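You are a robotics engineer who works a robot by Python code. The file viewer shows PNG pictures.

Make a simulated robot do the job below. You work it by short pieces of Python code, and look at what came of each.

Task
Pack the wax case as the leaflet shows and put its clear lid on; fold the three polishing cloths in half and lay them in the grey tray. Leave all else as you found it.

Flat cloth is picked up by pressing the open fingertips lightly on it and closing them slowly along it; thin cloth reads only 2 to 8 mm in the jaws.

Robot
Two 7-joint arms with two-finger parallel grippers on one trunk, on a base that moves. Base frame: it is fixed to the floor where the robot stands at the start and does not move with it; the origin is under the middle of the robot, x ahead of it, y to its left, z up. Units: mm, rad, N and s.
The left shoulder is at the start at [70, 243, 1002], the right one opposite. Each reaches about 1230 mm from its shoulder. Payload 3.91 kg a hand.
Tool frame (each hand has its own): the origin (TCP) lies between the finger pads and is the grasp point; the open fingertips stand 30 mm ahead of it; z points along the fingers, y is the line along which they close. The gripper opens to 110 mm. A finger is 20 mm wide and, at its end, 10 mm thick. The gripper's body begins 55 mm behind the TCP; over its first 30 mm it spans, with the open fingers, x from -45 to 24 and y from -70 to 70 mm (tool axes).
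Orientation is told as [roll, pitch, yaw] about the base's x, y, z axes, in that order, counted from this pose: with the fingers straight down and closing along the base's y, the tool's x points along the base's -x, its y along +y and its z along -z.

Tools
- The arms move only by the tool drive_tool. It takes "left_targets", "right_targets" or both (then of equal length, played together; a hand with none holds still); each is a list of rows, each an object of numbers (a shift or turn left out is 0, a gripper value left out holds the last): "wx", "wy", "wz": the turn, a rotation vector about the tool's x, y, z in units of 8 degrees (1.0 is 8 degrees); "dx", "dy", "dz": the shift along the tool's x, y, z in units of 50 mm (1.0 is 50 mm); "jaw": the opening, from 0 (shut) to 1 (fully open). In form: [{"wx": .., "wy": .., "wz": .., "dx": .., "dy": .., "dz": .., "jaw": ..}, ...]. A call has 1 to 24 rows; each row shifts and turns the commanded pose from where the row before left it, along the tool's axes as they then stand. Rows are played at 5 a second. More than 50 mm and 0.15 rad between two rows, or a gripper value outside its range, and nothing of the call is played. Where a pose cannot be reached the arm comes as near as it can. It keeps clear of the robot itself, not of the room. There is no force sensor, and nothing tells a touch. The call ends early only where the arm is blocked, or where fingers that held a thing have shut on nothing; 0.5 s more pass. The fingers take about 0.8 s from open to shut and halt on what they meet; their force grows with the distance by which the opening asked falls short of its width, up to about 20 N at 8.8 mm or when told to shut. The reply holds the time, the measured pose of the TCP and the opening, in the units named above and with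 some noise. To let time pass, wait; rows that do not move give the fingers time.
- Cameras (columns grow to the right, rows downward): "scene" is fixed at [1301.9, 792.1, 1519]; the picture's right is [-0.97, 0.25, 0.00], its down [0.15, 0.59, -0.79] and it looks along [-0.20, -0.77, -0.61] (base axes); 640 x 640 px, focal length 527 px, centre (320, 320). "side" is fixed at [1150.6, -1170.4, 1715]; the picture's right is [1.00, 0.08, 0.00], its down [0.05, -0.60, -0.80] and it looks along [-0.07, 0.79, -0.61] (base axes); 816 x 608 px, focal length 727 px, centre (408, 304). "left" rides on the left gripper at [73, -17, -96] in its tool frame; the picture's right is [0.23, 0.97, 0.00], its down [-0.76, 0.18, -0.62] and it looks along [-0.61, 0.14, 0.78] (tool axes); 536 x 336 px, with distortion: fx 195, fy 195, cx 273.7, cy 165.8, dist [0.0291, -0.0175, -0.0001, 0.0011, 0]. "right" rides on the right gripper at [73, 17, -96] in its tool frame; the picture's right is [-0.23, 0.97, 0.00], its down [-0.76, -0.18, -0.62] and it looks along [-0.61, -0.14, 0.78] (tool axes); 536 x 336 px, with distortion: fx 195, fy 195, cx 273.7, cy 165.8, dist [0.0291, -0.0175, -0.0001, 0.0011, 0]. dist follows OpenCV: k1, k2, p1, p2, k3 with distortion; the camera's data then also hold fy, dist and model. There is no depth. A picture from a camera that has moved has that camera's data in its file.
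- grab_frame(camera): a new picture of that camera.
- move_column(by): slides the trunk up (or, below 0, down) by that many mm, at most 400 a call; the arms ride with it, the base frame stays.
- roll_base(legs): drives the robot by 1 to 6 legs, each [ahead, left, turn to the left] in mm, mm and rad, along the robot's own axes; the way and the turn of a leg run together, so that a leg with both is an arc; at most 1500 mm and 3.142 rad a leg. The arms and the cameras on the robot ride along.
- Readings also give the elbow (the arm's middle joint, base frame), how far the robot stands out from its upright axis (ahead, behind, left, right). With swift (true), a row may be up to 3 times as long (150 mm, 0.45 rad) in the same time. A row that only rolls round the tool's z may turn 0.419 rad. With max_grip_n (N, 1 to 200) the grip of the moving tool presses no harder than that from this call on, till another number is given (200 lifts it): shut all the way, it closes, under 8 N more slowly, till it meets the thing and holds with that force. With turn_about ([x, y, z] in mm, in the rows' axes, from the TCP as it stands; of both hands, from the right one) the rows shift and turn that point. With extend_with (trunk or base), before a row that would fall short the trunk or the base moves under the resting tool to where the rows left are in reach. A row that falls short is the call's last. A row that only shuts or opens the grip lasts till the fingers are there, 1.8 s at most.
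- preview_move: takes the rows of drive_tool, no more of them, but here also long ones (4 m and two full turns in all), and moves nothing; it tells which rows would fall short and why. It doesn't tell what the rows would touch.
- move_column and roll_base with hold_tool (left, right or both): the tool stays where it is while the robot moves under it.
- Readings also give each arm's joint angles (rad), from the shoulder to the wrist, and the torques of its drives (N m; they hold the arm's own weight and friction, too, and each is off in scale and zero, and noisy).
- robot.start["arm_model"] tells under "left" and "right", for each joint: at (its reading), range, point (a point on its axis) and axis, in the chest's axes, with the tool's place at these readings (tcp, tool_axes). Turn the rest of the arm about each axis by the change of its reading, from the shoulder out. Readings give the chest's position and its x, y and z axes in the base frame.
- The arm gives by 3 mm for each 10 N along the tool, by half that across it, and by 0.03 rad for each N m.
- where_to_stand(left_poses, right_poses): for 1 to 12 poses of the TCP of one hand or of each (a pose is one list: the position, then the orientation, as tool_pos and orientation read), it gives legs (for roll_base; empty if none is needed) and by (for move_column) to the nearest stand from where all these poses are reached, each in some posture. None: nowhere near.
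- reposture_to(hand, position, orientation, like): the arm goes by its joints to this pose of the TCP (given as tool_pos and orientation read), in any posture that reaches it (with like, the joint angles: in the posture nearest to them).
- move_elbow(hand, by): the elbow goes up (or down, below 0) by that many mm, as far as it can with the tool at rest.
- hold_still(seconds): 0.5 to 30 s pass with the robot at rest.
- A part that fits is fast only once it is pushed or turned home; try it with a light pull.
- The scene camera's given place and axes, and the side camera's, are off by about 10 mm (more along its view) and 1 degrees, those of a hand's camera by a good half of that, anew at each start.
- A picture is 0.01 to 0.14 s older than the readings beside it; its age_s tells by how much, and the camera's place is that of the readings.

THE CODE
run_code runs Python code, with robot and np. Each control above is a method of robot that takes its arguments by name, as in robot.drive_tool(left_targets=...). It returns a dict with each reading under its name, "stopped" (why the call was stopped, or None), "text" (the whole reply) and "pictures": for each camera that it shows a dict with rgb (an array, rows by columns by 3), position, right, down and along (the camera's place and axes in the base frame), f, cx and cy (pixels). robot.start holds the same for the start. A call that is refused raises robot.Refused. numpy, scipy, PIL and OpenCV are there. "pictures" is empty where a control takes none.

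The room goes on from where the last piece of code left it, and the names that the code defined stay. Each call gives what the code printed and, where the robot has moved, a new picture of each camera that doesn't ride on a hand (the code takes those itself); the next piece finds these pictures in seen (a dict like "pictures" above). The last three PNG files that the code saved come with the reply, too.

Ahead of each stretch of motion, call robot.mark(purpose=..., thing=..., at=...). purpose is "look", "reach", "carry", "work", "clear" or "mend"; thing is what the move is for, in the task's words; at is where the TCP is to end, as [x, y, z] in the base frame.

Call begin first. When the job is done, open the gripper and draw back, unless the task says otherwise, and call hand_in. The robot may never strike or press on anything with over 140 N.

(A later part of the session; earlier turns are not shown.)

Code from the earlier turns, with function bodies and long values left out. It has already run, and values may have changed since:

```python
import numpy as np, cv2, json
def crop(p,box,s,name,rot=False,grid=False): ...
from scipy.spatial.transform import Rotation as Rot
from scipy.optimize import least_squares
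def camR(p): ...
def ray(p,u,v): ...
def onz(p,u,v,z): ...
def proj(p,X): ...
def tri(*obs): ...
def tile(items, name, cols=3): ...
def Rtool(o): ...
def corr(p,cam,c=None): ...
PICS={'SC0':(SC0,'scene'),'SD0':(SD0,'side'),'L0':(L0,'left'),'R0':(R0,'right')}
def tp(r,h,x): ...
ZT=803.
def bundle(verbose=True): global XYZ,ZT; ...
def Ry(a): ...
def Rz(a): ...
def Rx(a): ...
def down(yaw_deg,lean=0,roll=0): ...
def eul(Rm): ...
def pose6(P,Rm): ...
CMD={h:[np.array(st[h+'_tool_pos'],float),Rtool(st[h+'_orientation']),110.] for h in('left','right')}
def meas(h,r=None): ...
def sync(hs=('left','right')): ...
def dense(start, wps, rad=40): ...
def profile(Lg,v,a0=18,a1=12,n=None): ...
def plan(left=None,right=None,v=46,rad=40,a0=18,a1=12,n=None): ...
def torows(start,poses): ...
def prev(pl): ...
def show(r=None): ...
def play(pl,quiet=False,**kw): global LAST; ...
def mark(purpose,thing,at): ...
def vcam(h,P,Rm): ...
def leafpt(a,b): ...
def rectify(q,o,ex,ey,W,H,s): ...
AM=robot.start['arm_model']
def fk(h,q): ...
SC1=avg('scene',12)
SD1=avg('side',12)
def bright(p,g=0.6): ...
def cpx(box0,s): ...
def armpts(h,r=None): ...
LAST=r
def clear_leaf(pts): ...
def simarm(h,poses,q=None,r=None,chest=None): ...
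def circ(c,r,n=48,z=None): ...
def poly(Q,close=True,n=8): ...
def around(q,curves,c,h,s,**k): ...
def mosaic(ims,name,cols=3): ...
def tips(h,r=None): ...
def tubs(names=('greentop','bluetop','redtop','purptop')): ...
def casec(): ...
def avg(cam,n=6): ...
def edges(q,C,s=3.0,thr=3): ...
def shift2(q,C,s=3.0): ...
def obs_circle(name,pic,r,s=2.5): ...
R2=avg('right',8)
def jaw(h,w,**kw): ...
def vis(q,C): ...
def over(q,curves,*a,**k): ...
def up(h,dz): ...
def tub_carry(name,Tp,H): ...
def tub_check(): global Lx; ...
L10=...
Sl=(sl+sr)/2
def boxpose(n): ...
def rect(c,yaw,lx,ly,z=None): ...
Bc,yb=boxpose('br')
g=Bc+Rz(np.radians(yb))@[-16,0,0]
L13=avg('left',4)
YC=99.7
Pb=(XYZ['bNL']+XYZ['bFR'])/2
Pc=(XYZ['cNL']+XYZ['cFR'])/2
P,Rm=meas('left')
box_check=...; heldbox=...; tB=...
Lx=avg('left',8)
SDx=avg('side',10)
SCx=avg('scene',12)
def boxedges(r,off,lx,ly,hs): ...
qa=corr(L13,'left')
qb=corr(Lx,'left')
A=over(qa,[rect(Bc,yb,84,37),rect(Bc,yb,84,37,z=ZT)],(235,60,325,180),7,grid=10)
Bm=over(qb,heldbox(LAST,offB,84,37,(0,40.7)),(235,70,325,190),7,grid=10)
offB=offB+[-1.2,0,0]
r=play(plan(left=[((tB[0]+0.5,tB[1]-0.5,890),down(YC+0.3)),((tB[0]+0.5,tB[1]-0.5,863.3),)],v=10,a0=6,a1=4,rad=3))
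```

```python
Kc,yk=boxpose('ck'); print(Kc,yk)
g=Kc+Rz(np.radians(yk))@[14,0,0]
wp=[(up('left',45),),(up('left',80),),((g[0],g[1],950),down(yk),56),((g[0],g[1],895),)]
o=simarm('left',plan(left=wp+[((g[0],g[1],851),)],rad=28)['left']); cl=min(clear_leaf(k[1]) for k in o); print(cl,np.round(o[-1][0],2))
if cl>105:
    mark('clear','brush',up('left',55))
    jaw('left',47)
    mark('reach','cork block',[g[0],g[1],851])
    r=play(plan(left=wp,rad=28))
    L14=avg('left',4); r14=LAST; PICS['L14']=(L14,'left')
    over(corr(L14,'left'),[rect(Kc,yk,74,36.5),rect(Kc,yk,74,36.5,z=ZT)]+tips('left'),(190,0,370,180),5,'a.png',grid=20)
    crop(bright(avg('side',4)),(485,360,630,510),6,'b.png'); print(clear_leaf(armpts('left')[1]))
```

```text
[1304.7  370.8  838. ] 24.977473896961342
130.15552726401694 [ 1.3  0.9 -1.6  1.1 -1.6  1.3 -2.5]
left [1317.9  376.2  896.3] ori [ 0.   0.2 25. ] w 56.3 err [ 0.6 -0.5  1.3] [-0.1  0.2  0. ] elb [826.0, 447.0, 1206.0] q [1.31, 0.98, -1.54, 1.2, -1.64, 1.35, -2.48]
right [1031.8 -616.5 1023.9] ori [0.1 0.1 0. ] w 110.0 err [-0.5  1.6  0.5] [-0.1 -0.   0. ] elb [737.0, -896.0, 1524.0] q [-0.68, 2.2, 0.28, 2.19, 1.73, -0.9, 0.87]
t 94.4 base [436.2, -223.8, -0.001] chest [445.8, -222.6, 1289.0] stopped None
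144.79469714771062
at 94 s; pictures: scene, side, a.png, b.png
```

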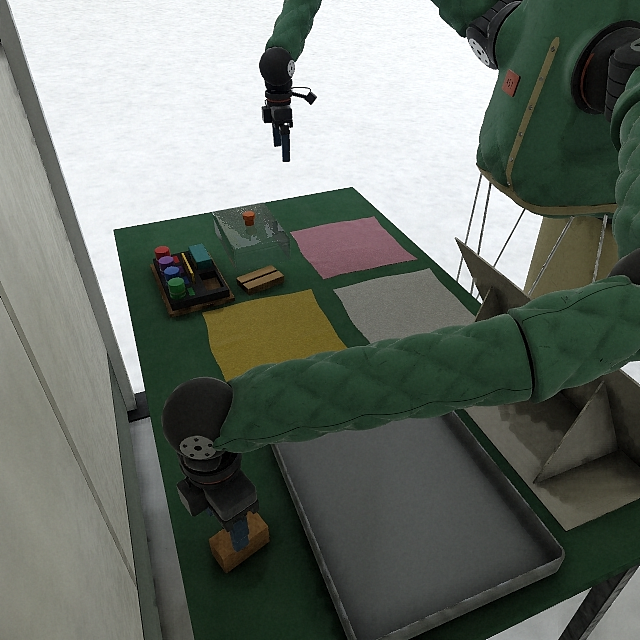

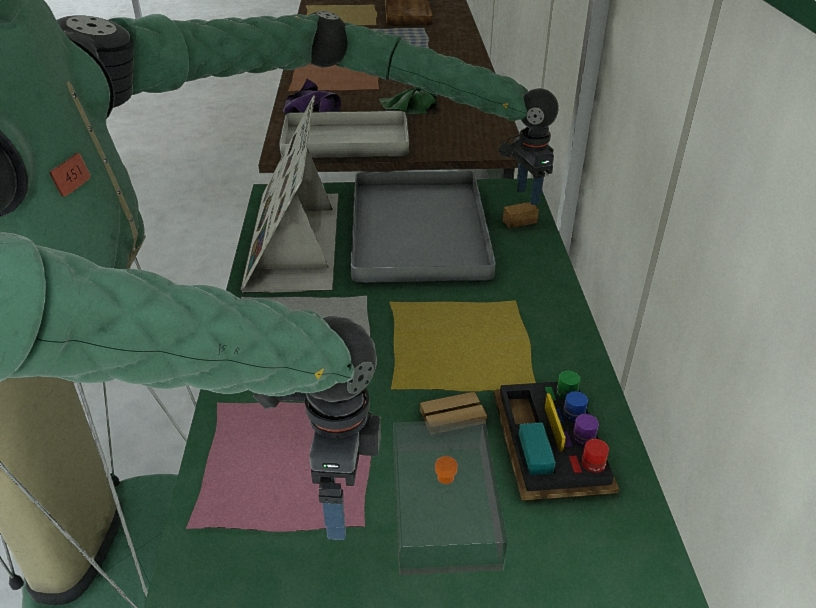

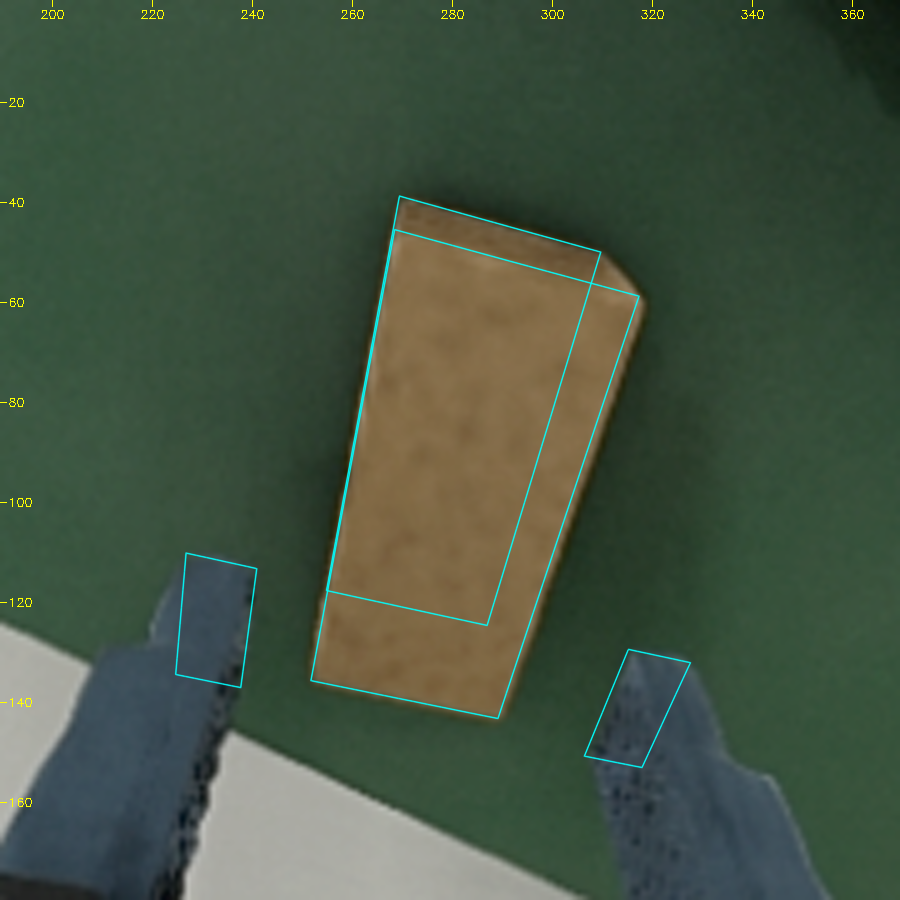

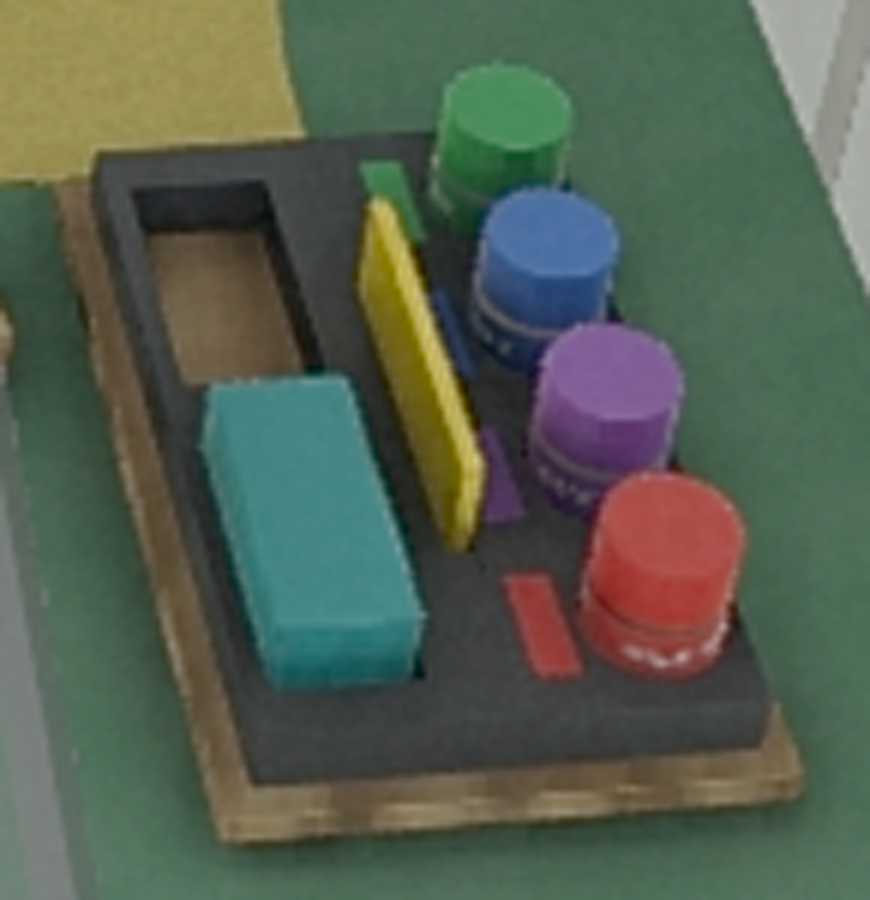

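```python
print(CMD['left'][0],LAST['time_s'])
Kc2=Kc+Rz(np.radians(yk))@[0.5,0.4,0]
play(plan(left=[((g[0]-0.5,g[1]+0.9,850.5),)],v=24),quiet=True)
r=jaw('left',0,max_grip_n=15); show(); rK=LAST
P,Rm=meas('left'); offK=Rm.T@(Kc2-P); print('cork top centre in tool',offK)
if 32<r['left_width']<40:
    tK=Pc-down(YC)@[offK[0],0,0]
    mark('carry','cork block',[tK[0],tK[1],864])
    play(plan(left=[(up('left',85),),((tK[0],tK[1],936),down(YC+0.2)),((tK[0],tK[1],897),)],rad=30))
    box_check(offK,74,37,(0,39.2),Pc)
```

```text
[1317.3  376.7  895. ] 94.4
left [1317.5  376.5  851.5] ori [-0.1  0.  25. ] w 37.2 err [ 0.7 -1.1  1. ] [-0.1 -0.   0. ] elb [831.0, 440.0, 1187.0] q [1.26, 0.96, -1.54, 1.16, -1.65, 1.29, -2.5]
right [1031.9 -616.5 1023.8] ori [0.1 0.1 0. ] w 110.0 err [-0.4  1.6  0.4] [-0.1 -0.   0. ] elb [737.0, -896.0, 1524.0] q [-0.68, 2.2, 0.28, 2.19, 1.73, -0.9, 0.87]
t 96.6 base [436.2, -223.8, -0.001] chest [445.8, -222.7, 1289.0] stopped None
cork top centre in tool [13.5  0.7 13.5]
left [1275.2 -275.   897.3] ori [ 0.1  0.2 99.9] w 37.2 err [-0.5  0.6  0.3] [-0.2  0.1  0. ] elb [1011.0, 156.0, 1154.0] q [1.31, 0.32, -1.55, 1.42, -1.82, 1.46, -0.29]
right [1031.9 -618.1 1023.3] ori [0.2 0.1 0. ] w 110.0 err [-0.4  0.  -0.1] [0. 0. 0.] elb [739.0, -895.0, 1527.0] q [-0.68, 2.21, 0.28, 2.19, 1.72, -0.89, 0.88]
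t 101.5 base [436.2, -223.8, -0.001] chest [447.0, -227.1, 1290.7] stopped None
at 102 s; pictures: scene, side, a.png
```

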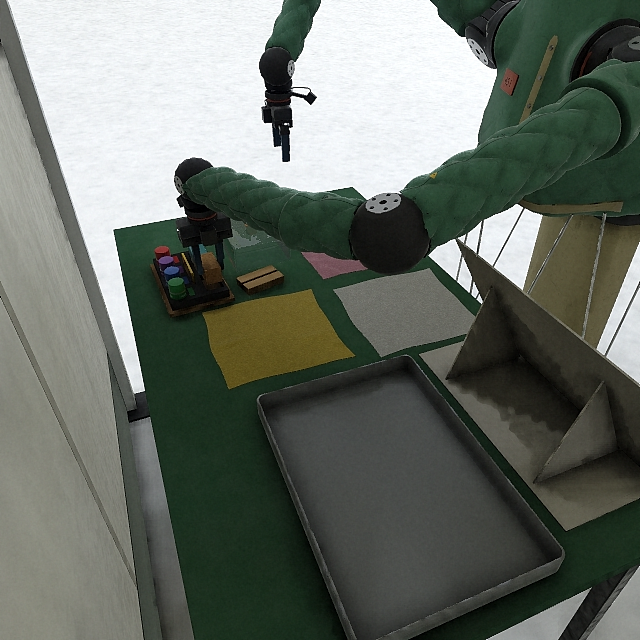

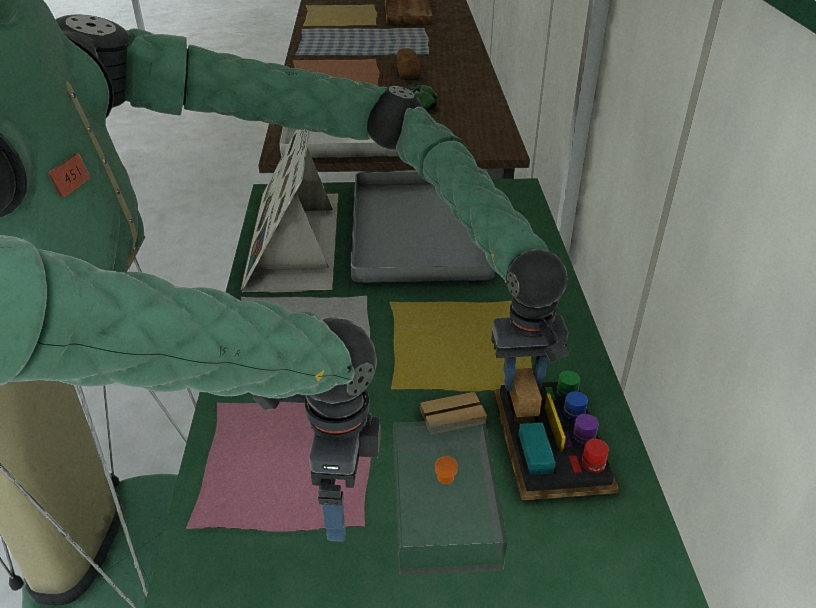

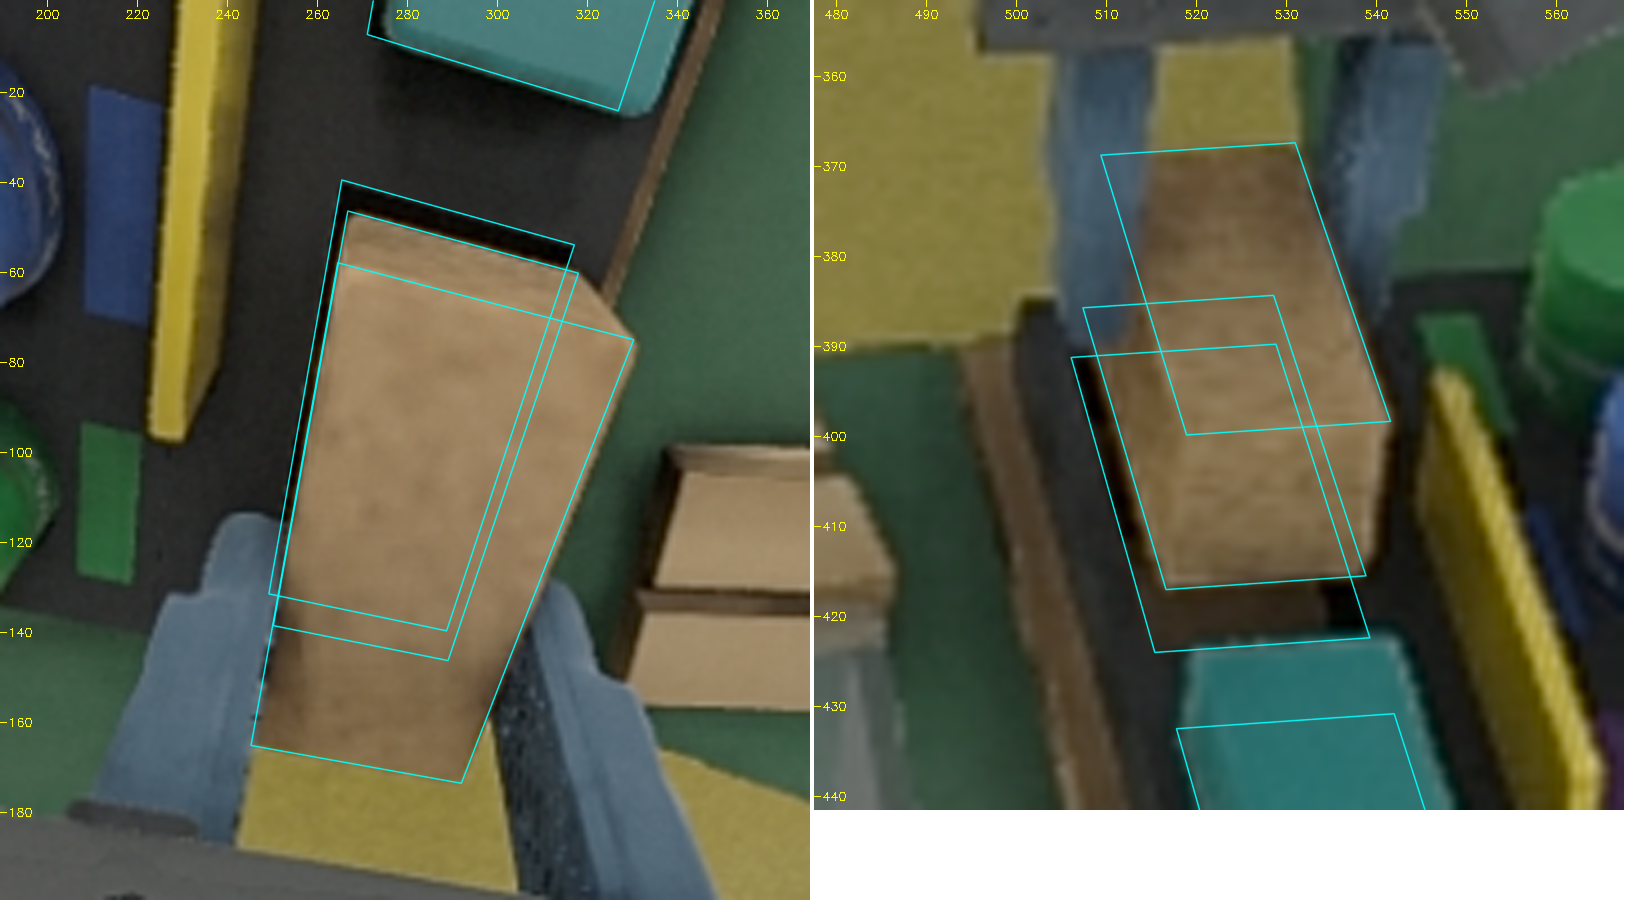

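```python
r=play(plan(left=[((tK[0]+0.5,tK[1]-0.7,890),),((tK[0]+0.5,tK[1]-0.7,863.2),)],v=10,a0=6,a1=4,rad=3)); print(r['left_joint torques'])
box_check(offK,74,37,(0,),Pc)
SDl=avg('side',20)
def stretch(p,lo,hi):
    q=dict(p); q['rgb']=np.clip((p['rgb'].astype(float)-lo)*255/(hi-lo),0,255).astype(np.uint8); return q
mosaic([over(stretch(corr(SDl,'side'),30,110),[],(385,410,515,585),6,g=1),over(stretch(corr(L10,'left'),40,140),[],(20,0,240,150),4,g=1,grid=20)],'b.png',2)
over(stretch(corr(R2,'right'),30,130),[],(275,45,480,205),6,'c.png',g=1)
```

```text
left [1276.1 -275.8  863.6] ori [ 0.1  0.1 99.9] w 37.4 err [-0.1  0.5  0.4] [-0.1  0.1  0. ] elb [1008.0, 150.0, 1138.0] q [1.28, 0.31, -1.57, 1.39, -1.84, 1.43, -0.3]
right [1031.8 -618.3 1023.3] ori [0.2 0.1 0. ] w 110.0 err [-0.5 -0.2 -0.1] [0. 0. 0.] elb [739.0, -895.0, 1527.0] q [-0.68, 2.21, 0.28, 2.19, 1.72, -0.89, 0.88]
t 102.8 base [436.2, -223.8, -0.001] chest [446.9, -227.4, 1290.7] stopped None
[45.63, 8.61, 17.19, 6.43, -0.46, 0.75, 0.05]
at 103 s; pictures: scene, side, a.png, b.png, c.png
```

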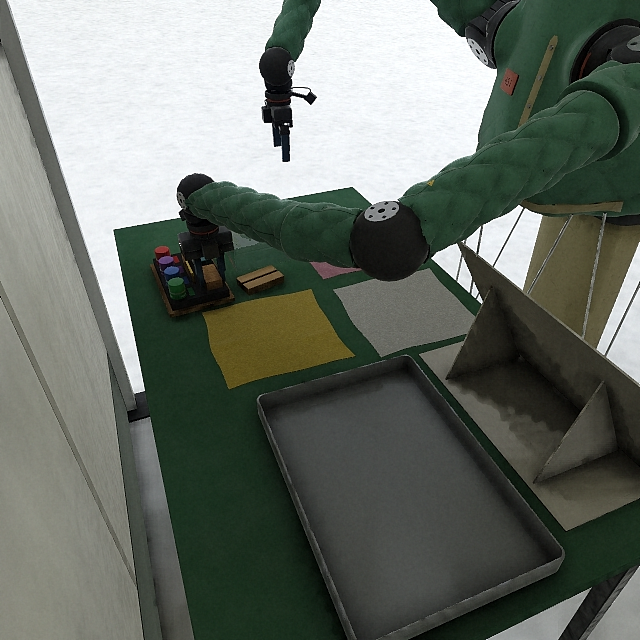

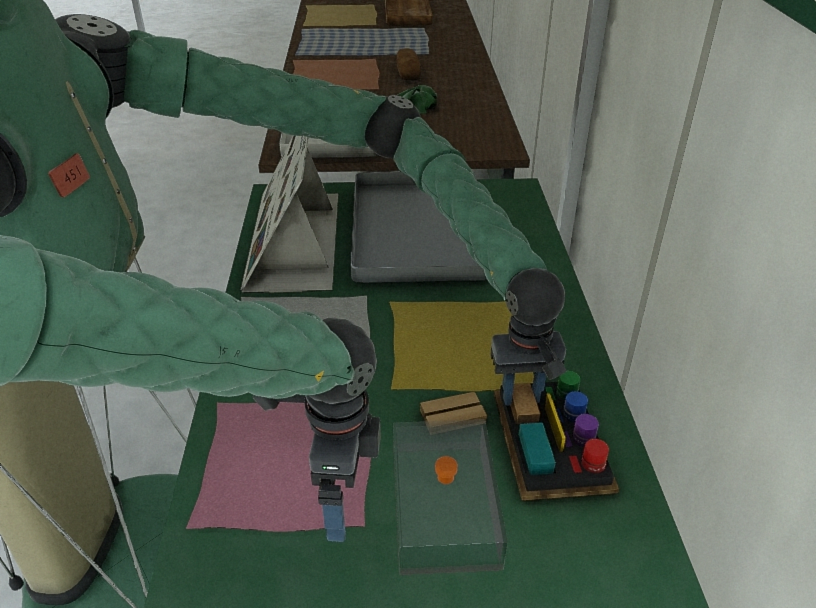

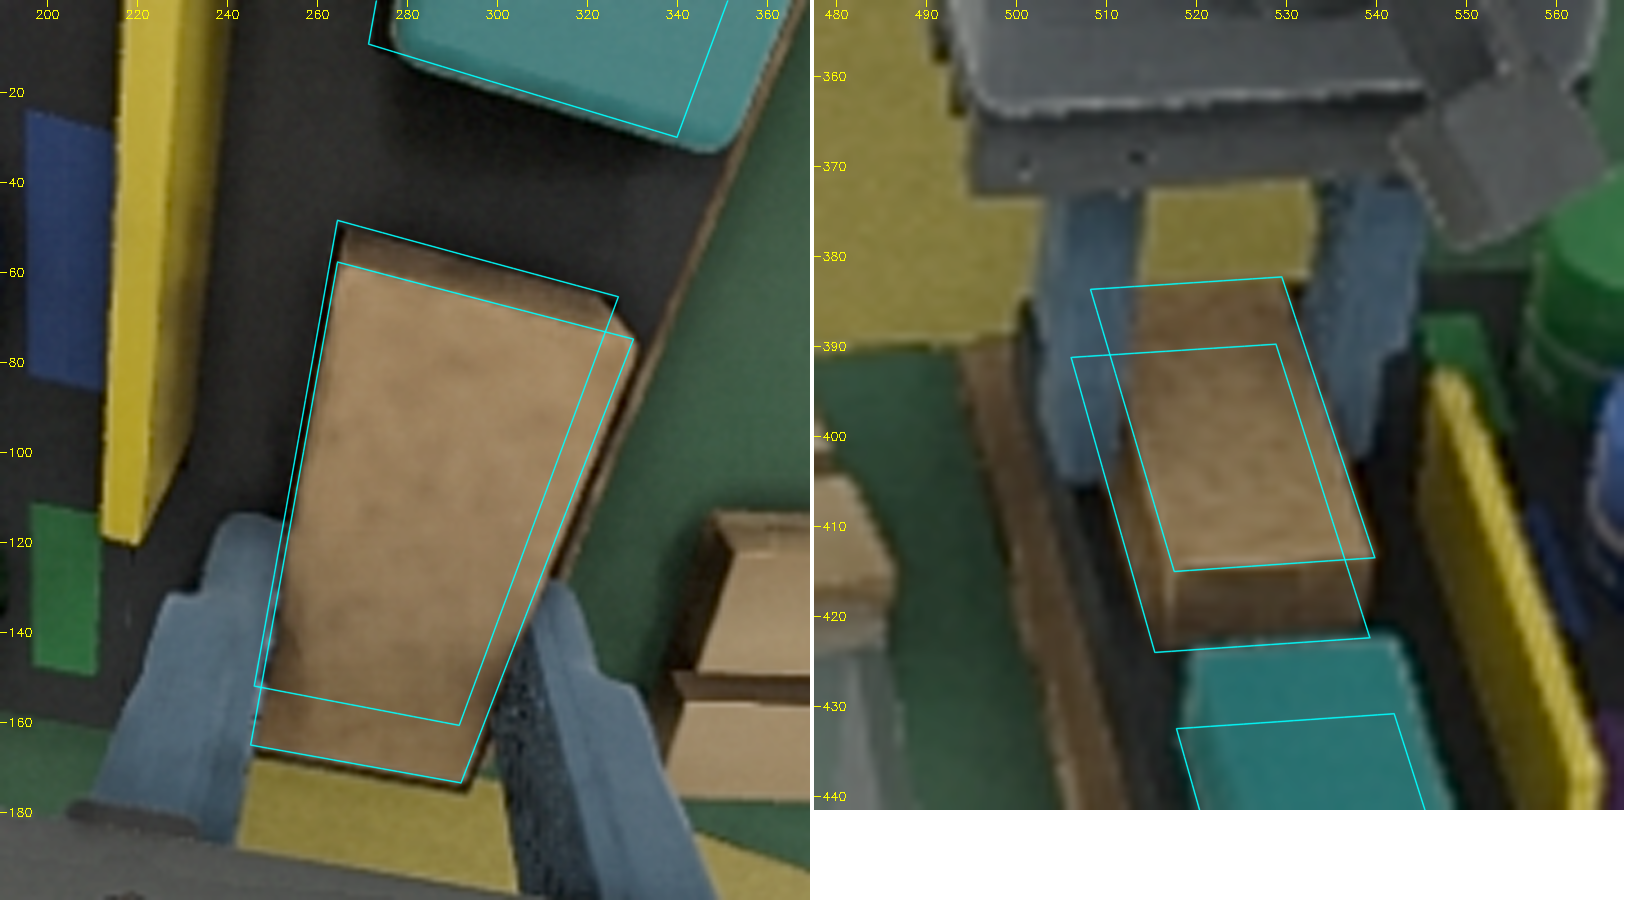

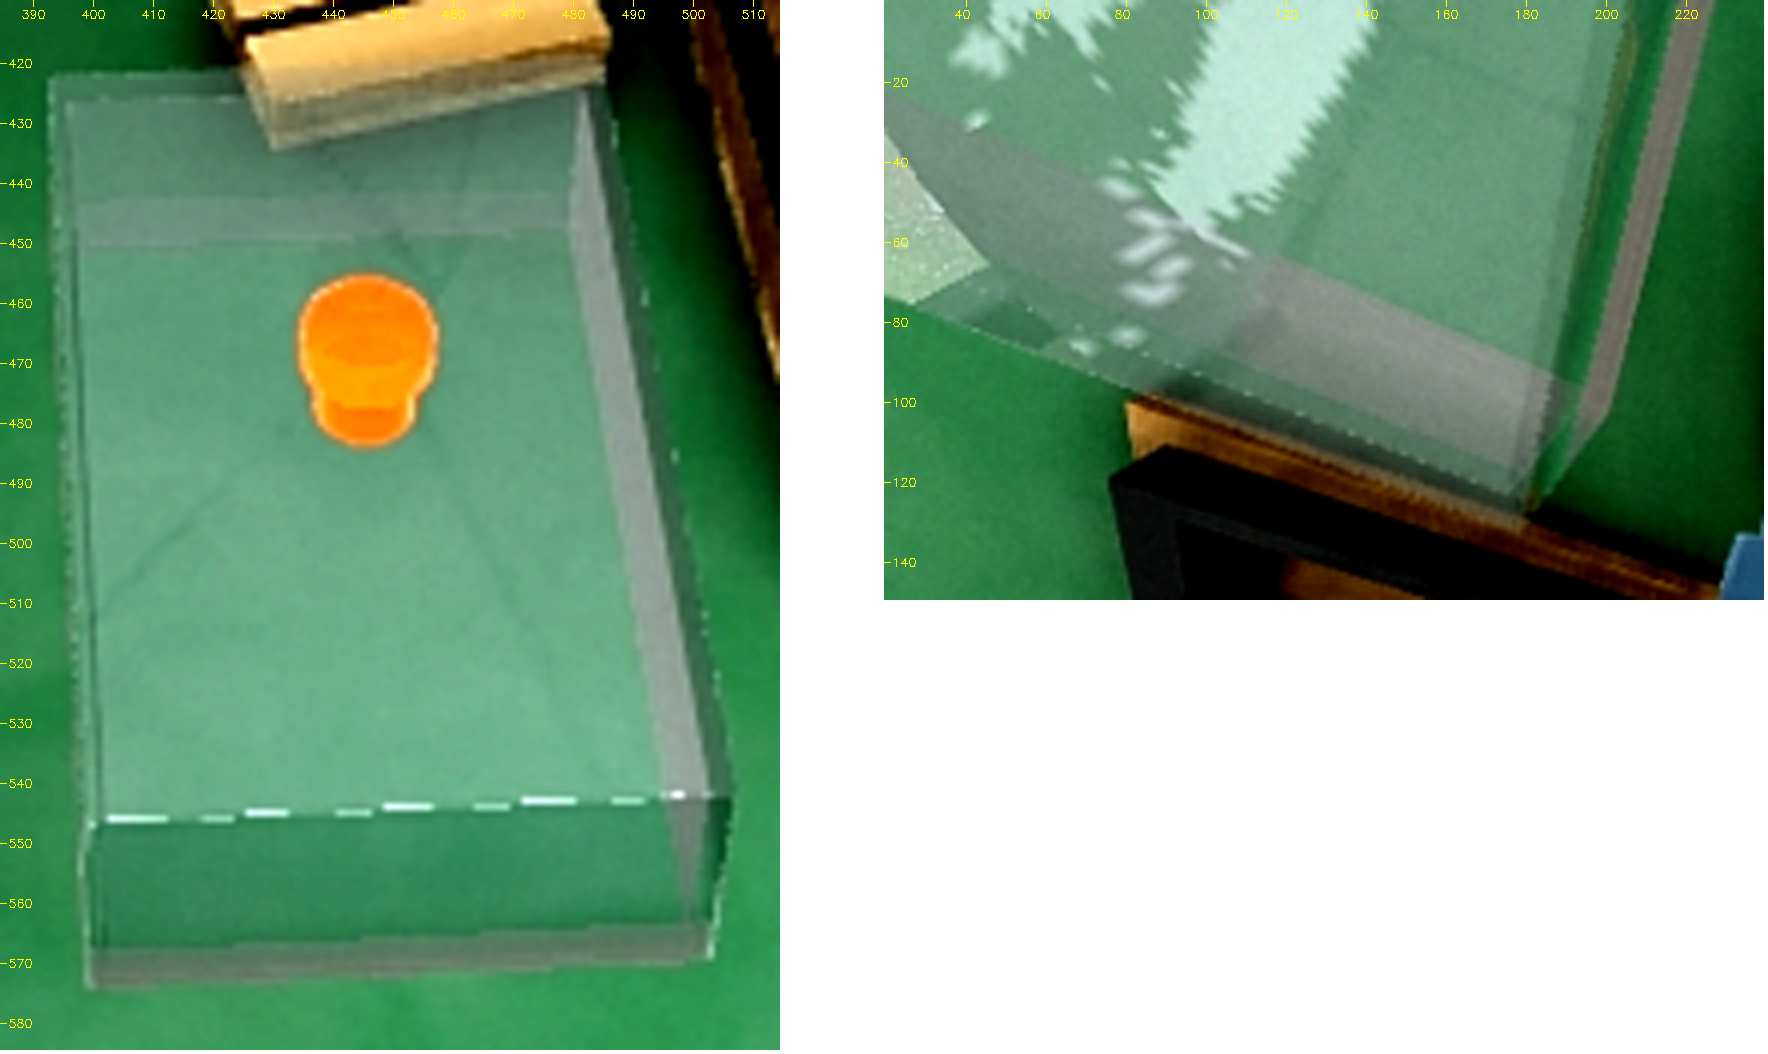

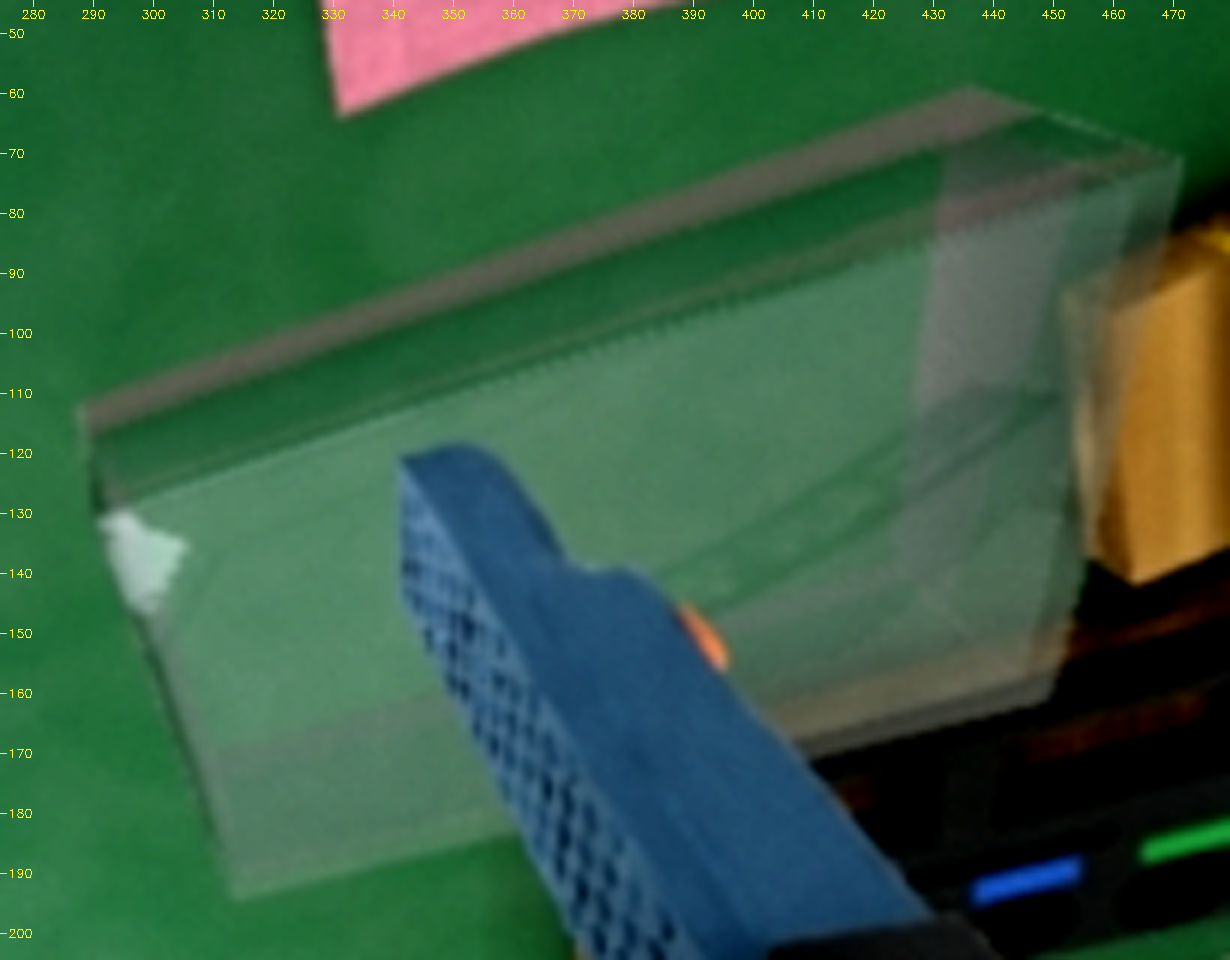

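```python
PICS['SDl']=(SDl,'side')
s_=cpx((385,410),6); r_=cpx((275,45),6); l_=cpx((20,0),4)
OB=[(-1,1,1,'SDl',s_(49,73)),(1,-1,1,'SDl',s_(733,795)),(-1,-1,1,'SDl',s_(84,826)),(-1,-1,0,'SDl',s_(87,990)),(1,-1,0,'SDl',s_(714,960)),
(-1,-1,0,'R2',r_(76,404)),(-1,1,0,'R2',r_(970,86)),(-1,1,1,'R2',r_(1186,156)),(1,1,1,'R2',r_(1051,700)),(1,-1,1,'R2',r_(233,901)),
(1,1,1,'L10',l_(646,520)),(1,1,0,'L10',l_(728,412))]
def lidres(x):
    return np.concatenate([proj(corr(*PICS[k]),np.array([x[0],x[1],ZT])+Rz(x[2])@[a*x[3]/2,b*x[4]/2,c*x[5]])[0]-uv for a,b,c,k,uv in OB])
sol=least_squares(lidres,[1153,-478,0.13,145,225,70],loss='soft_l1'); LID=sol.x; print(LID[:2],np.degrees(LID[2]),LID[3:],'\n',sol.fun,'\nknob',XYZ['knob'])
Fc=np.mean([XYZ[k] for k in('fNL','fFL','fFR','fNR')],0); print('foam',Fc,[Rz(-np.radians(YC-90))@(XYZ[k]-Fc) for k in('fNL','fFL','fFR','fNR')])
# tray rim fit
cSD=corr(SD1,'side'); cSC=corr(SC1,'scene')
def rrect(x,z,r=14,n=30):
    cx,cy,yw,lx,ly=x; out=[]
    for (a,b),(c,d) in(((1,-1),(1,1)),((1,1),(-1,1)),((-1,1),(-1,-1)),((-1,-1),(1,-1))):
        A=np.array([a*lx/2,b*ly/2]); B=np.array([c*lx/2,d*ly/2]); u=(B-A)/np.linalg.norm(B-A)
        out.append(np.linspace(A+u*r,B-u*r,n))
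    Q=np.concatenate(out+[out[0][:1]]); return np.c_[Q,np.zeros(len(Q))]@Rz(yw).T+[cx,cy,z]
TR_=[1062,321,np.radians(6.3),304,436]
mosaic([over(cSC,[rrect(TR_,839)],(240,340,580,640),3,grid=20),over(cSD,[rrect(TR_,839)],(335,160,510,295),5,grid=20)],'a.png',2)
```

```text
[1153.7 -477.3] 7.549597580182766 [145.1 226.3  65.3] 
 [ 0.1  1.   0.1  0.1  0.6 -0.   0.4  0.4 -0.7  0.3  0.5 -0.2  0.6 -0.6 -0.2 -0.3  0.4 -1.4  0.2 -0.7 -1.5  1.9  0.1 -0.1] 
knob [1153.6 -477.4  895. ]
foam [1326.1 -333.   829.6] [array([-66.9, 105.7,  -0.1]), array([ 67. , 106.9,  -0.4]), array([  66.8, -105.8,   -0.4]), array([ -66.9, -106.8,    0.9])]
at 103 s; pictures: none, as the robot has not moved
```

```python
mosaic([over(cSC,[rrect(TR_,839)],(240,340,580,640),3,grid=20),over(cSD,[rrect(TR_,839)],(335,160,510,295),5,grid=20)],'tray.png',2)
def fkJ(h,q):
    m=AM[h]; Rm=np.eye(3); t=np.zeros(3); pts=[]; ax=[]
    for i in range(7):
        p=np.array(m['point'][i]); a=np.array(m['axis'][i]); a=a/np.linalg.norm(a)
        pts.append(Rm@p+t); ax.append(Rm@a)
        th=q[i]-m['at'][i]; K=np.array([[0,-a[2],a[1]],[a[2],0,-a[0]],[-a[1],a[0],0]]); Ri=np.eye(3)+np.sin(th)*K+(1-np.cos(th))*K@K
        t=t+Rm@(p-Ri@p); Rm=Rm@Ri
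    P=Rm@np.array(m['tcp'])+t; pts=np.array(pts); ax=np.array(ax)
    return P,Rm@np.array(m['tool_axes']).T,pts,np.r_[np.cross(ax,P-pts).T/300,ax.T]
def simarm(h,poses,q=None,r=None,chest=None):
    r=r or LAST; q=np.array(r[h+'_joint angles'] if q is None else q,float)
    A=np.array(r['chest axes']).T; c=np.array(r['chest position'],float)
    if chest is not None: c,A=chest
    out=[]
    for Q,S,*_ in poses:
        for it in range(10):
            P,Rm,pts,J=fkJ(h,q); e=np.r_[(A.T@(Q-c)-P)/300,Rot.from_matrix(A.T@S@Rm.T).as_rotvec()]
            if np.linalg.norm(e)<2e-3: break
            q=q+J.T@np.linalg.solve(J@J.T+1e-3*np.eye(6),e)
        out.append((q.copy(),pts@A.T+c+[7,0,-6],np.linalg.norm(e),Q,S))
    return out
LG=np.array([leafpt(a,b) for a in np.linspace(0,1,22) for b in np.linspace(0,1,12)])
for yy in(0.2,0.8):
    b0=leafpt(yy,0); ex_=np.array([np.cos(0.125),np.sin(0.125),0])
    LG=np.r_[LG,np.linspace(b0+ex_*182,leafpt(yy,0.72),10)]
def spheres(pts,Q,S,h):
    sp=[np.c_[np.linspace(pts[1],pts[3],8),np.full(8,65)],np.c_[np.linspace(pts[3],pts[5],10),np.linspace(62,45,10)],[[*pts[5],58]]]
    sp.append([[*(Q+S@np.array(x)),rr] for x,rr in(((0,0,-135),48),((-10,40,-75),42),((-10,-40,-75),42),((0,0,-100),48),((78,-17 if h=='left' else 17,-102),30),((0,0,-20),25),((0,0,15),20))])
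    return np.concatenate(sp)
def dsp(a,b): return np.min(np.linalg.norm(a[:,None,:3]-b[None,:,:3],axis=2)-a[:,None,3]-b[None,:,3])
LGs=np.c_[LG,np.zeros(len(LG))]
CL={'pink':[XYZ[k] for k in('pinkNR','pinkNL','pinkFL','pinkFR')],'white':[XYZ[k] for k in('whNR','whNL','whFL','whFR')],'yellow':[XYZ['yelNR'],XYZ['yelNL'],XYZ['yelFL'],XYZ['yelFL']+XYZ['yelNR']-XYZ['yelNL']]}
TY=6.3; UX=Rz(np.radians(TY))[:,0]; UY=Rz(np.radians(TY))[:,1]; TC=np.array([TR_[0],TR_[1],0])
def limmargin(h,q): rg=np.array(AM[h]['range']); return np.minimum(q-rg[:,0],rg[:,1]-q)
def trial(B,far,yaws,verbose=False,order=(('yellow',170),('white',35),('pink',-100))):
    A=Rz(np.radians(B[2])); c=np.array([B[0],B[1],B[3]])+A@[10,0,0]; O={}
    for h in('left','right'):
        sg=1 if h==far else -1; Rm=down(yaws[h]); pts=[]
        for n,sy in order:
            cc=np.mean(CL[n],0); cc[2]=0; g=cc+sg*108*UX; t=TC+sg*108*UX+sy*UY
            mid=TC+sg*108*UX-UY*max(330,-(cc-TC)@UY-150)
            pts+=[g+[0,0,1000],g+[0,0,830],g+[0,0,1000],mid+[0,0,1010],t-120*UY+[0,0,980],t+[0,0,835],t+[0,0,960],mid+[0,0,1000]]
        pts=pts[:-1]
        P0,R0_,_,_=fkJ(h,np.array(LAST[h+'_joint angles'])); s=[c+A@P0,A@R0_,0]
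        y0=np.degrees(eul(s[1])[2]); pre=[(s[0]+(pts[0]-s[0])*t,down(y0+(yaws[h]-y0)*t)) for t in np.linspace(0,1,14)]
        q=simarm(h,pre,chest=(c,A))[-1][0]
        O[h]=simarm(h,[(a+(b-a)*t,Rm) for a,b in zip(pts,pts[1:]) for t in(0.25,0.5,0.75,1)],q,chest=(c,A))
    sl=[spheres(o[1],o[3],o[4],'left') for o in O['left']]; sr=[spheres(o[1],o[3],o[4],'right') for o in O['right']]
    d=[[dsp(a,b),dsp(a,LGs),dsp(b,LGs)] for a,b in zip(sl,sr)]; d=np.array(d)
    lm={h:np.min([limmargin(h,o[0]) for o in O[h]],0) for h in O}
    print(B,far,list(yaws.values()),'self/leafL/leafR',d.min(0).round(),d.argmin(0)//4,'lim',{h:(int(np.argmin(v))+1,round(float(v.min()),2)) for h,v in lm.items()},'q4min',[round(min(o[0][3] for o in O[h]),2) for h in O],'err',[round(max(o[2] for o in O[h]),2) for h in O])
    return O,d
for B in[(380,0,0,1290),(340,0,0,1290),(340,-80,0,1290),(380,-100,0,1340),(340,60,-10,1340),(380,-100,15,1340),(436,-224,0,1340)]:
    for far in('left','right'):
        trial(B,far,dict(left=186,right=186))
```

```text
(380, 0, 0, 1290) left [186, 186] self/leafL/leafR [  8. -28.  36.] [ 5 16  7] lim {'left': (2, 0.2), 'right': (2, -1.08)} q4min [np.float64(1.11), np.float64(1.18)] err [np.float64(0.0), np.float64(0.0)]
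(380, 0, 0, 1290) right [186, 186] self/leafL/leafR [ 32. -54.  24.] [ 5 17  4] lim {'left': (2, 0.11), 'right': (2, -1.44)} q4min [np.float64(1.57), np.float64(-0.2)] err [np.float64(0.0), np.float64(0.04)]
(340, 0, 0, 1290) left [186, 186] self/leafL/leafR [  1. -42.  36.] [5 8 7] lim {'left': (2, 0.18), 'right': (2, -1.07)} q4min [np.float64(0.95), np.float64(1.09)] err [np.float64(0.0), np.float64(0.0)]
(340, 0, 0, 1290) right [186, 186] self/leafL/leafR [ 12. -59.  -5.] [5 9 5] lim {'left': (2, 0.13), 'right': (2, -1.41)} q4min [np.float64(1.51), np.float64(-0.23)] err [np.float64(0.0), np.float64(0.23)]
(340, -80, 0, 1290) left [186, 186] self/leafL/leafR [-25. -31.  25.] [ 5 16  4] lim {'left': (6, 0.32), 'right': (2, -1.23)} q4min [np.float64(1.06), np.float64(0.77)] err [np.float64(0.0), np.float64(0.0)]
(340, -80, 0, 1290) right [186, 186] self/leafL/leafR [-32. -48. -44.] [5 8 5] lim {'left': (4, 0.11), 'right': (2, -4.49)} q4min [np.float64(1.68), np.float64(-1.77)] err [np.float64(0.0), np.float64(2.12)]
(380, -100, 0, 1340) left [186, 186] self/leafL/leafR [-19. -10.  31.] [ 5 16  4] lim {'left': (6, 0.34), 'right': (2, -1.29)} q4min [np.float64(1.16), np.float64(0.7)] err [np.float64(0.0), np.float64(0.0)]
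(380, -100, 0, 1340) right [186, 186] self/leafL/leafR [ 19. -50.  23.] [21  9 12] lim {'left': (4, 0.05), 'right': (2, -1.82)} q4min [np.float64(1.74), np.float64(-0.61)] err [np.float64(0.0), np.float64(2.28)]
(340, 60, -10, 1340) left [186, 186] self/leafL/leafR [25.  1. 36.] [ 5 16  7] lim {'left': (2, 0.25), 'right': (2, -1.16)} q4min [np.float64(0.97), np.float64(1.08)] err [np.float64(0.0), np.float64(0.0)]
(340, 60, -10, 1340) right [186, 186] self/leafL/leafR [  5. -47.  33.] [5 8 5] lim {'left': (6, 0.2), 'right': (2, -1.64)} q4min [np.float64(1.4), np.float64(-0.69)] err [np.float64(0.0), np.float64(0.21)]
(380, -100, 15, 1340) left [186, 186] self/leafL/leafR [-36. -55.  36.] [5 8 7] lim {'left': (2, 0.1), 'right': (2, -0.99)} q4min [np.float64(0.89), np.float64(0.98)] err [np.float64(0.0), np.float64(0.0)]
(380, -100, 15, 1340) right [186, 186] self/leafL/leafR [-97. -58. -19.] [17 16 16] lim {'left': (2, 0.08), 'right': (5, -2.48)} q4min [np.float64(1.57), np.float64(-0.66)] err [np.float64(0.0), np.float64(0.2)]
(436, -224, 0, 1340) left [186, 186] self/leafL/leafR [-35. -11. -37.] [5 8 4] lim {'left': (4, 0.21), 'right': (3, -4.52)} q4min [np.float64(1.34), np.float64(-0.48)] err [np.float64(0.0), np.float64(0.2)]
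(436, -224, 0, 1340) right [186, 186] self/leafL/leafR [-81. -61. -39.] [7 8 4] lim {'left': (4, -0.17), 'right': (7, -66.12)} q4min [np.float64(1.81), np.float64(-27.57)] err [np.float64(0.0), np.float64(5.81)]
at 103 s; pictures: none, as the robot has not moved
```

```python
def swivel(h,q,pose,chest,dz):
    # move along the arm's self-motion until the elbow stands dz above the shoulder (or as near as it gets)
    c,A=chest; q=np.array(q,float)
    for it in range(80):
        P,Rm,pts,J=fkJ(h,q); e=dz-(pts[3][2]-pts[1][2])
        if abs(e)<3: break
        n=np.linalg.svd(J)[2][-1]; g=(fkJ(h,q+1e-3*n)[2][3][2]-pts[3][2])/1e-3
        if abs(g)<15: break
        q=simarm(h,[pose],q+n*np.clip(e/g,-0.08,0.08),chest=chest)[0][0]
    return q
def seq(h,far,order):
    sg=1 if h==far else -1; pts=[]
    for n,sy in order:
        cc=np.mean(CL[n],0); cc[2]=0; g=cc+sg*108*UX; t=TC+sg*108*UX+sy*UY
        mid=TC+sg*108*UX-UY*max(330,-(cc-TC)@UY-150)
        pts+=[g+[0,0,1000],g+[0,0,830],g+[0,0,1000],mid+[0,0,1010],t-120*UY+[0,0,980],t+[0,0,835],t+[0,0,960],mid+[0,0,1000]]
    return pts[:-1]
def trial(B,far,yaws,ez,order=(('yellow',170),('white',35),('pink',-100))):
    A=Rz(np.radians(B[2])); c=np.array([B[0],B[1],B[3]])+A@[10,0,0]; O={}
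    for h in('left','right'):
        Rm=down(yaws[h]); pts=seq(h,far,order)
        q0=np.array([1.5,0.6,-1.7,1.5,-1.6,1.35,-1.9]); P0,R0_,_,_=fkJ(h,q0); s=[c+A@P0,A@R0_,0]
        y0=np.degrees(eul(s[1])[2]); pre=[(s[0]+(pts[0]-s[0])*t,down(y0+(yaws[h]-y0)*t)) for t in np.linspace(0,1,14)]
        q=simarm(h,pre,q0,chest=(c,A))[-1][0]; q=swivel(h,q,(pts[0],Rm),(c,A),ez[h])
        O[h]=simarm(h,[(a+(b-a)*t,Rm) for a,b in zip(pts,pts[1:]) for t in(0.25,0.5,0.75,1)],q,chest=(c,A))
    sl=[spheres(o[1],o[3],o[4],'left') for o in O['left']]; sr=[spheres(o[1],o[3],o[4],'right') for o in O['right']]
    d=np.array([[dsp(a,b),dsp(a,LGs),dsp(b,LGs)] for a,b in zip(sl,sr)])
    lm={h:np.min([limmargin(h,o[0])[:6] for o in O[h]],0) for h in O}
    print(B,far,list(yaws.values()),list(ez.values()),'self/L/R',d.min(0).round(),d.argmin(0)//4,'lim',[(int(np.argmin(v))+1,round(float(v.min()),2)) for h,v in lm.items()],'q4',[round(float(min(o[0][3] for o in O[h])),2) for h in O],'q7',[(round(float(min(o[0][6] for o in O[h])),1),round(float(max(o[0][6] for o in O[h])),1)) for h in O])
    return O,d
for B in[(380,0,0,1290),(380,60,0,1290),(340,60,-10,1290),(380,100,-10,1340),(380,60,0,1370),(340,120,-20,1340)]:
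    for ez in(dict(left=30,right=30),dict(left=120,right=30),dict(left=120,right=120)):
        trial(B,'left',dict(left=186,right=-174),ez)
print('post',onz(cSC,578,285,0))
```

```text
(380, 0, 0, 1290) left [186, -174] [30, 30] self/L/R [23. 75. 36.] [5 8 7] lim [(2, 0.11), (4, -0.12)] q4 [1.11, 1.18] q7 [(0.6, 1.8), (0.8, 1.8)]
(380, 0, 0, 1290) left [186, -174] [120, 30] self/L/R [39. 95. 36.] [5 7 7] lim [(2, -0.03), (4, -0.12)] q4 [1.11, 1.18] q7 [(0.6, 1.8), (0.8, 1.8)]
(380, 0, 0, 1290) left [186, -174] [120, 120] self/L/R [39. 95. 36.] [5 7 7] lim [(2, -0.03), (3, -0.33)] q4 [1.11, 1.18] q7 [(0.6, 1.8), (0.8, 2.0)]
(380, 60, 0, 1290) left [186, -174] [30, 30] self/L/R [40. 79. 36.] [5 8 7] lim [(2, -0.01), (4, -0.15)] q4 [1.01, 1.35] q7 [(0.7, 1.8), (0.6, 1.7)]
(380, 60, 0, 1290) left [186, -174] [120, 30] self/L/R [56. 95. 36.] [5 7 7] lim [(2, -0.15), (4, -0.15)] q4 [1.01, 1.35] q7 [(0.7, 1.8), (0.6, 1.7)]
(380, 60, 0, 1290) left [186, -174] [120, 120] self/L/R [56. 95. 36.] [5 7 7] lim [(2, -0.15), (3, -0.47)] q4 [1.01, 1.35] q7 [(0.7, 1.8), (0.6, 1.8)]
(340, 60, -10, 1290) left [186, -174] [30, 30] self/L/R [34. 79. 26.] [5 8 4] lim [(2, 0.2), (2, -0.08)] q4 [1.05, 1.14] q7 [(0.7, 1.8), (0.7, 1.5)]
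(340, 60, -10, 1290) left [186, -174] [120, 30] self/L/R [49. 95. 26.] [5 7 4] lim [(3, -0.16), (2, -0.08)] q4 [1.05, 1.14] q7 [(0.7, 1.8), (0.7, 1.5)]
(340, 60, -10, 1290) left [186, -174] [120, 120] self/L/R [49. 95. 36.] [5 7 7] lim [(3, -0.16), (2, -0.14)] q4 [1.05, 1.14] q7 [(0.7, 1.8), (0.7, 1.7)]
(380, 100, -10, 1340) left [186, -174] [30, 30] self/L/R [60. 93. 36.] [5 8 7] lim [(2, 0.08), (4, -0.04)] q4 [1.04, 1.28] q7 [(0.8, 2.0), (0.6, 1.6)]
(380, 100, -10, 1340) left [186, -174] [120, 30] self/L/R [61. 95. 36.] [14  7  7] lim [(3, -0.34), (4, -0.04)] q4 [1.04, 1.28] q7 [(0.8, 1.9), (0.6, 1.6)]
(380, 100, -10, 1340) left [186, -174] [120, 120] self/L/R [61. 95. 36.] [14  7  7] lim [(3, -0.34), (3, -0.34)] q4 [1.04, 1.28] q7 [(0.8, 1.9), (0.6, 1.7)]
(380, 60, 0, 1370) left [186, -174] [30, 30] self/L/R [59. 92. 36.] [5 8 7] lim [(2, -0.1), (4, -0.08)] q4 [0.88, 1.25] q7 [(0.7, 1.9), (0.6, 1.8)]
(380, 60, 0, 1370) left [186, -174] [120, 30] self/L/R [61. 95. 36.] [14  7  7] lim [(3, -0.42), (4, -0.08)] q4 [0.88, 1.25] q7 [(0.5, 1.3), (0.6, 1.8)]
(380, 60, 0, 1370) left [186, -174] [120, 120] self/L/R [61. 95. 36.] [14  7  7] lim [(3, -0.42), (3, -1.05)] q4 [0.88, 1.25] q7 [(0.5, 1.3), (0.7, 2.0)]
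(340, 120, -20, 1340) left [186, -174] [30, 30] self/L/R [55. 93. 28.] [5 8 4] lim [(3, 0.2), (2, -0.18)] q4 [1.05, 1.13] q7 [(0.8, 1.9), (0.5, 1.4)]
(340, 120, -20, 1340) left [186, -174] [120, 30] self/L/R [61. 95. 28.] [14  7  4] lim [(3, -0.5), (2, -0.18)] q4 [1.05, 1.13] q7 [(0.8, 1.9), (0.5, 1.4)]
(340, 120, -20, 1340) left [186, -174] [120, 120] self/L/R [61. 95. 36.] [14  7  7] lim [(3, -0.5), (2, -0.26)] q4 [1.05, 1.13] q7 [(0.8, 1.9), (0.6, 1.6)]
post [ -541.3 -1028.7     0. ]
at 103 s; pictures: none, as the robot has not moved
```

```python
import io,contextlib,time
def seq(h,far,order):
    sg=1 if h==far else -1; pts=[]
    for n,sy in order:
        cc=np.mean(CL[n],0); cc[2]=0; g=cc+sg*108*UX; t=TC+sg*108*UX+sy*UY
        mid=TC+(sg*108+45)*UX-UY*330
        pts+=[g+[0,0,900],g+[0,0,830],g+[0,0,960],mid+[0,0,1000],t-120*UY+[0,0,970],t+[0,0,835],t+[0,0,930],mid+[0,0,930]]
    return pts[:-1]
t0=time.time()
for B in[(300,40,0,1290),(300,80,0,1290),(320,40,0,1330),(320,100,-5,1330),(340,100,-8,1330),(300,100,-8,1330),(340,60,0,1330),(340,140,-12,1330)]:
    for ez in(dict(left=0,right=-30),dict(left=0,right=20)):
        trial(B,'left',dict(left=186,right=-174),ez)
print(time.time()-t0)
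mosaic([over(cSC,[rrect(TR_,839)],(240,340,580,640),3,grid=20),over(cSD,[rrect(TR_,839)],(335,160,510,295),5,grid=20)],'tray2.png',2)
```

```text
(300, 40, 0, 1290) left [186, -174] [0, -30] self/L/R [38. 81. 22.] [5 8 4] lim [(2, -0.11), (4, 0.03)] q4 [0.66, 1.12] q7 [(0.5, 1.6), (0.7, 1.6)]
(300, 40, 0, 1290) left [186, -174] [0, 20] self/L/R [38. 81. 36.] [ 5  8 10] lim [(2, -0.11), (4, 0.03)] q4 [0.66, 1.12] q7 [(0.5, 1.6), (0.7, 1.6)]
(300, 80, 0, 1290) left [186, -174] [0, -30] self/L/R [42. 86. 30.] [0 8 4] lim [(2, -0.24), (4, 0.02)] q4 [0.53, 1.23] q7 [(0.5, 1.4), (0.6, 1.5)]
(300, 80, 0, 1290) left [186, -174] [0, 20] self/L/R [42. 86. 36.] [ 0  8 10] lim [(2, -0.24), (4, 0.02)] q4 [0.53, 1.23] q7 [(0.5, 1.4), (0.6, 1.6)]
(320, 40, 0, 1330) left [186, -174] [0, -30] self/L/R [53. 94. 36.] [ 5  8 10] lim [(2, -0.15), (4, 0.03)] q4 [0.7, 1.11] q7 [(0.5, 1.5), (0.7, 1.6)]
(320, 40, 0, 1330) left [186, -174] [0, 20] self/L/R [53. 94. 36.] [ 5  8 10] lim [(2, -0.15), (3, -0.14)] q4 [0.7, 1.11] q7 [(0.5, 1.5), (0.7, 1.7)]
(320, 100, -5, 1330) left [186, -174] [0, -30] self/L/R [61. 93. 36.] [14  8 10] lim [(3, -0.19), (4, 0.05)] q4 [0.68, 1.22] q7 [(0.6, 1.6), (0.6, 1.5)]
(320, 100, -5, 1330) left [186, -174] [0, 20] self/L/R [61. 93. 36.] [14  8 10] lim [(3, -0.19), (3, -0.09)] q4 [0.68, 1.22] q7 [(0.6, 1.6), (0.6, 1.6)]
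(340, 100, -8, 1330) left [186, -174] [0, -30] self/L/R [61. 92. 36.] [14  8 10] lim [(3, -0.04), (2, 0.02)] q4 [0.87, 1.23] q7 [(0.8, 1.8), (0.6, 1.5)]
(340, 100, -8, 1330) left [186, -174] [0, 20] self/L/R [61. 92. 36.] [14  8 10] lim [(3, -0.04), (3, -0.1)] q4 [0.87, 1.23] q7 [(0.8, 1.8), (0.6, 1.6)]
(300, 100, -8, 1330) left [186, -174] [0, -30] self/L/R [59. 94. 27.] [0 8 4] lim [(3, -0.26), (2, 0.01)] q4 [0.65, 1.13] q7 [(0.6, 1.5), (0.6, 1.4)]
(300, 100, -8, 1330) left [186, -174] [0, 20] self/L/R [59. 94. 36.] [ 0  8 10] lim [(3, -0.26), (3, -0.06)] q4 [0.65, 1.13] q7 [(0.6, 1.5), (0.6, 1.5)]
(340, 60, 0, 1330) left [186, -174] [0, -30] self/L/R [59. 93. 36.] [ 5  8 10] lim [(2, -0.16), (4, -0.01)] q4 [0.77, 1.22] q7 [(0.6, 1.7), (0.7, 1.6)]
(340, 60, 0, 1330) left [186, -174] [0, 20] self/L/R [59. 93. 36.] [ 5  8 10] lim [(2, -0.16), (3, -0.18)] q4 [0.77, 1.22] q7 [(0.6, 1.7), (0.7, 1.7)]
(340, 140, -12, 1330) left [186, -174] [0, -30] self/L/R [61. 93. 36.] [14  8 10] lim [(3, -0.09), (2, 0.02)] q4 [0.83, 1.28] q7 [(0.8, 1.8), (0.5, 1.4)]
(340, 140, -12, 1330) left [186, -174] [0, 20] self/L/R [61. 93. 36.] [14  8 10] lim [(3, -0.09), (3, -0.06)] q4 [0.83, 1.28] q7 [(0.8, 1.8), (0.5, 1.5)]
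2.7312445640563965
at 103 s; pictures: none, as the robot has not moved
```

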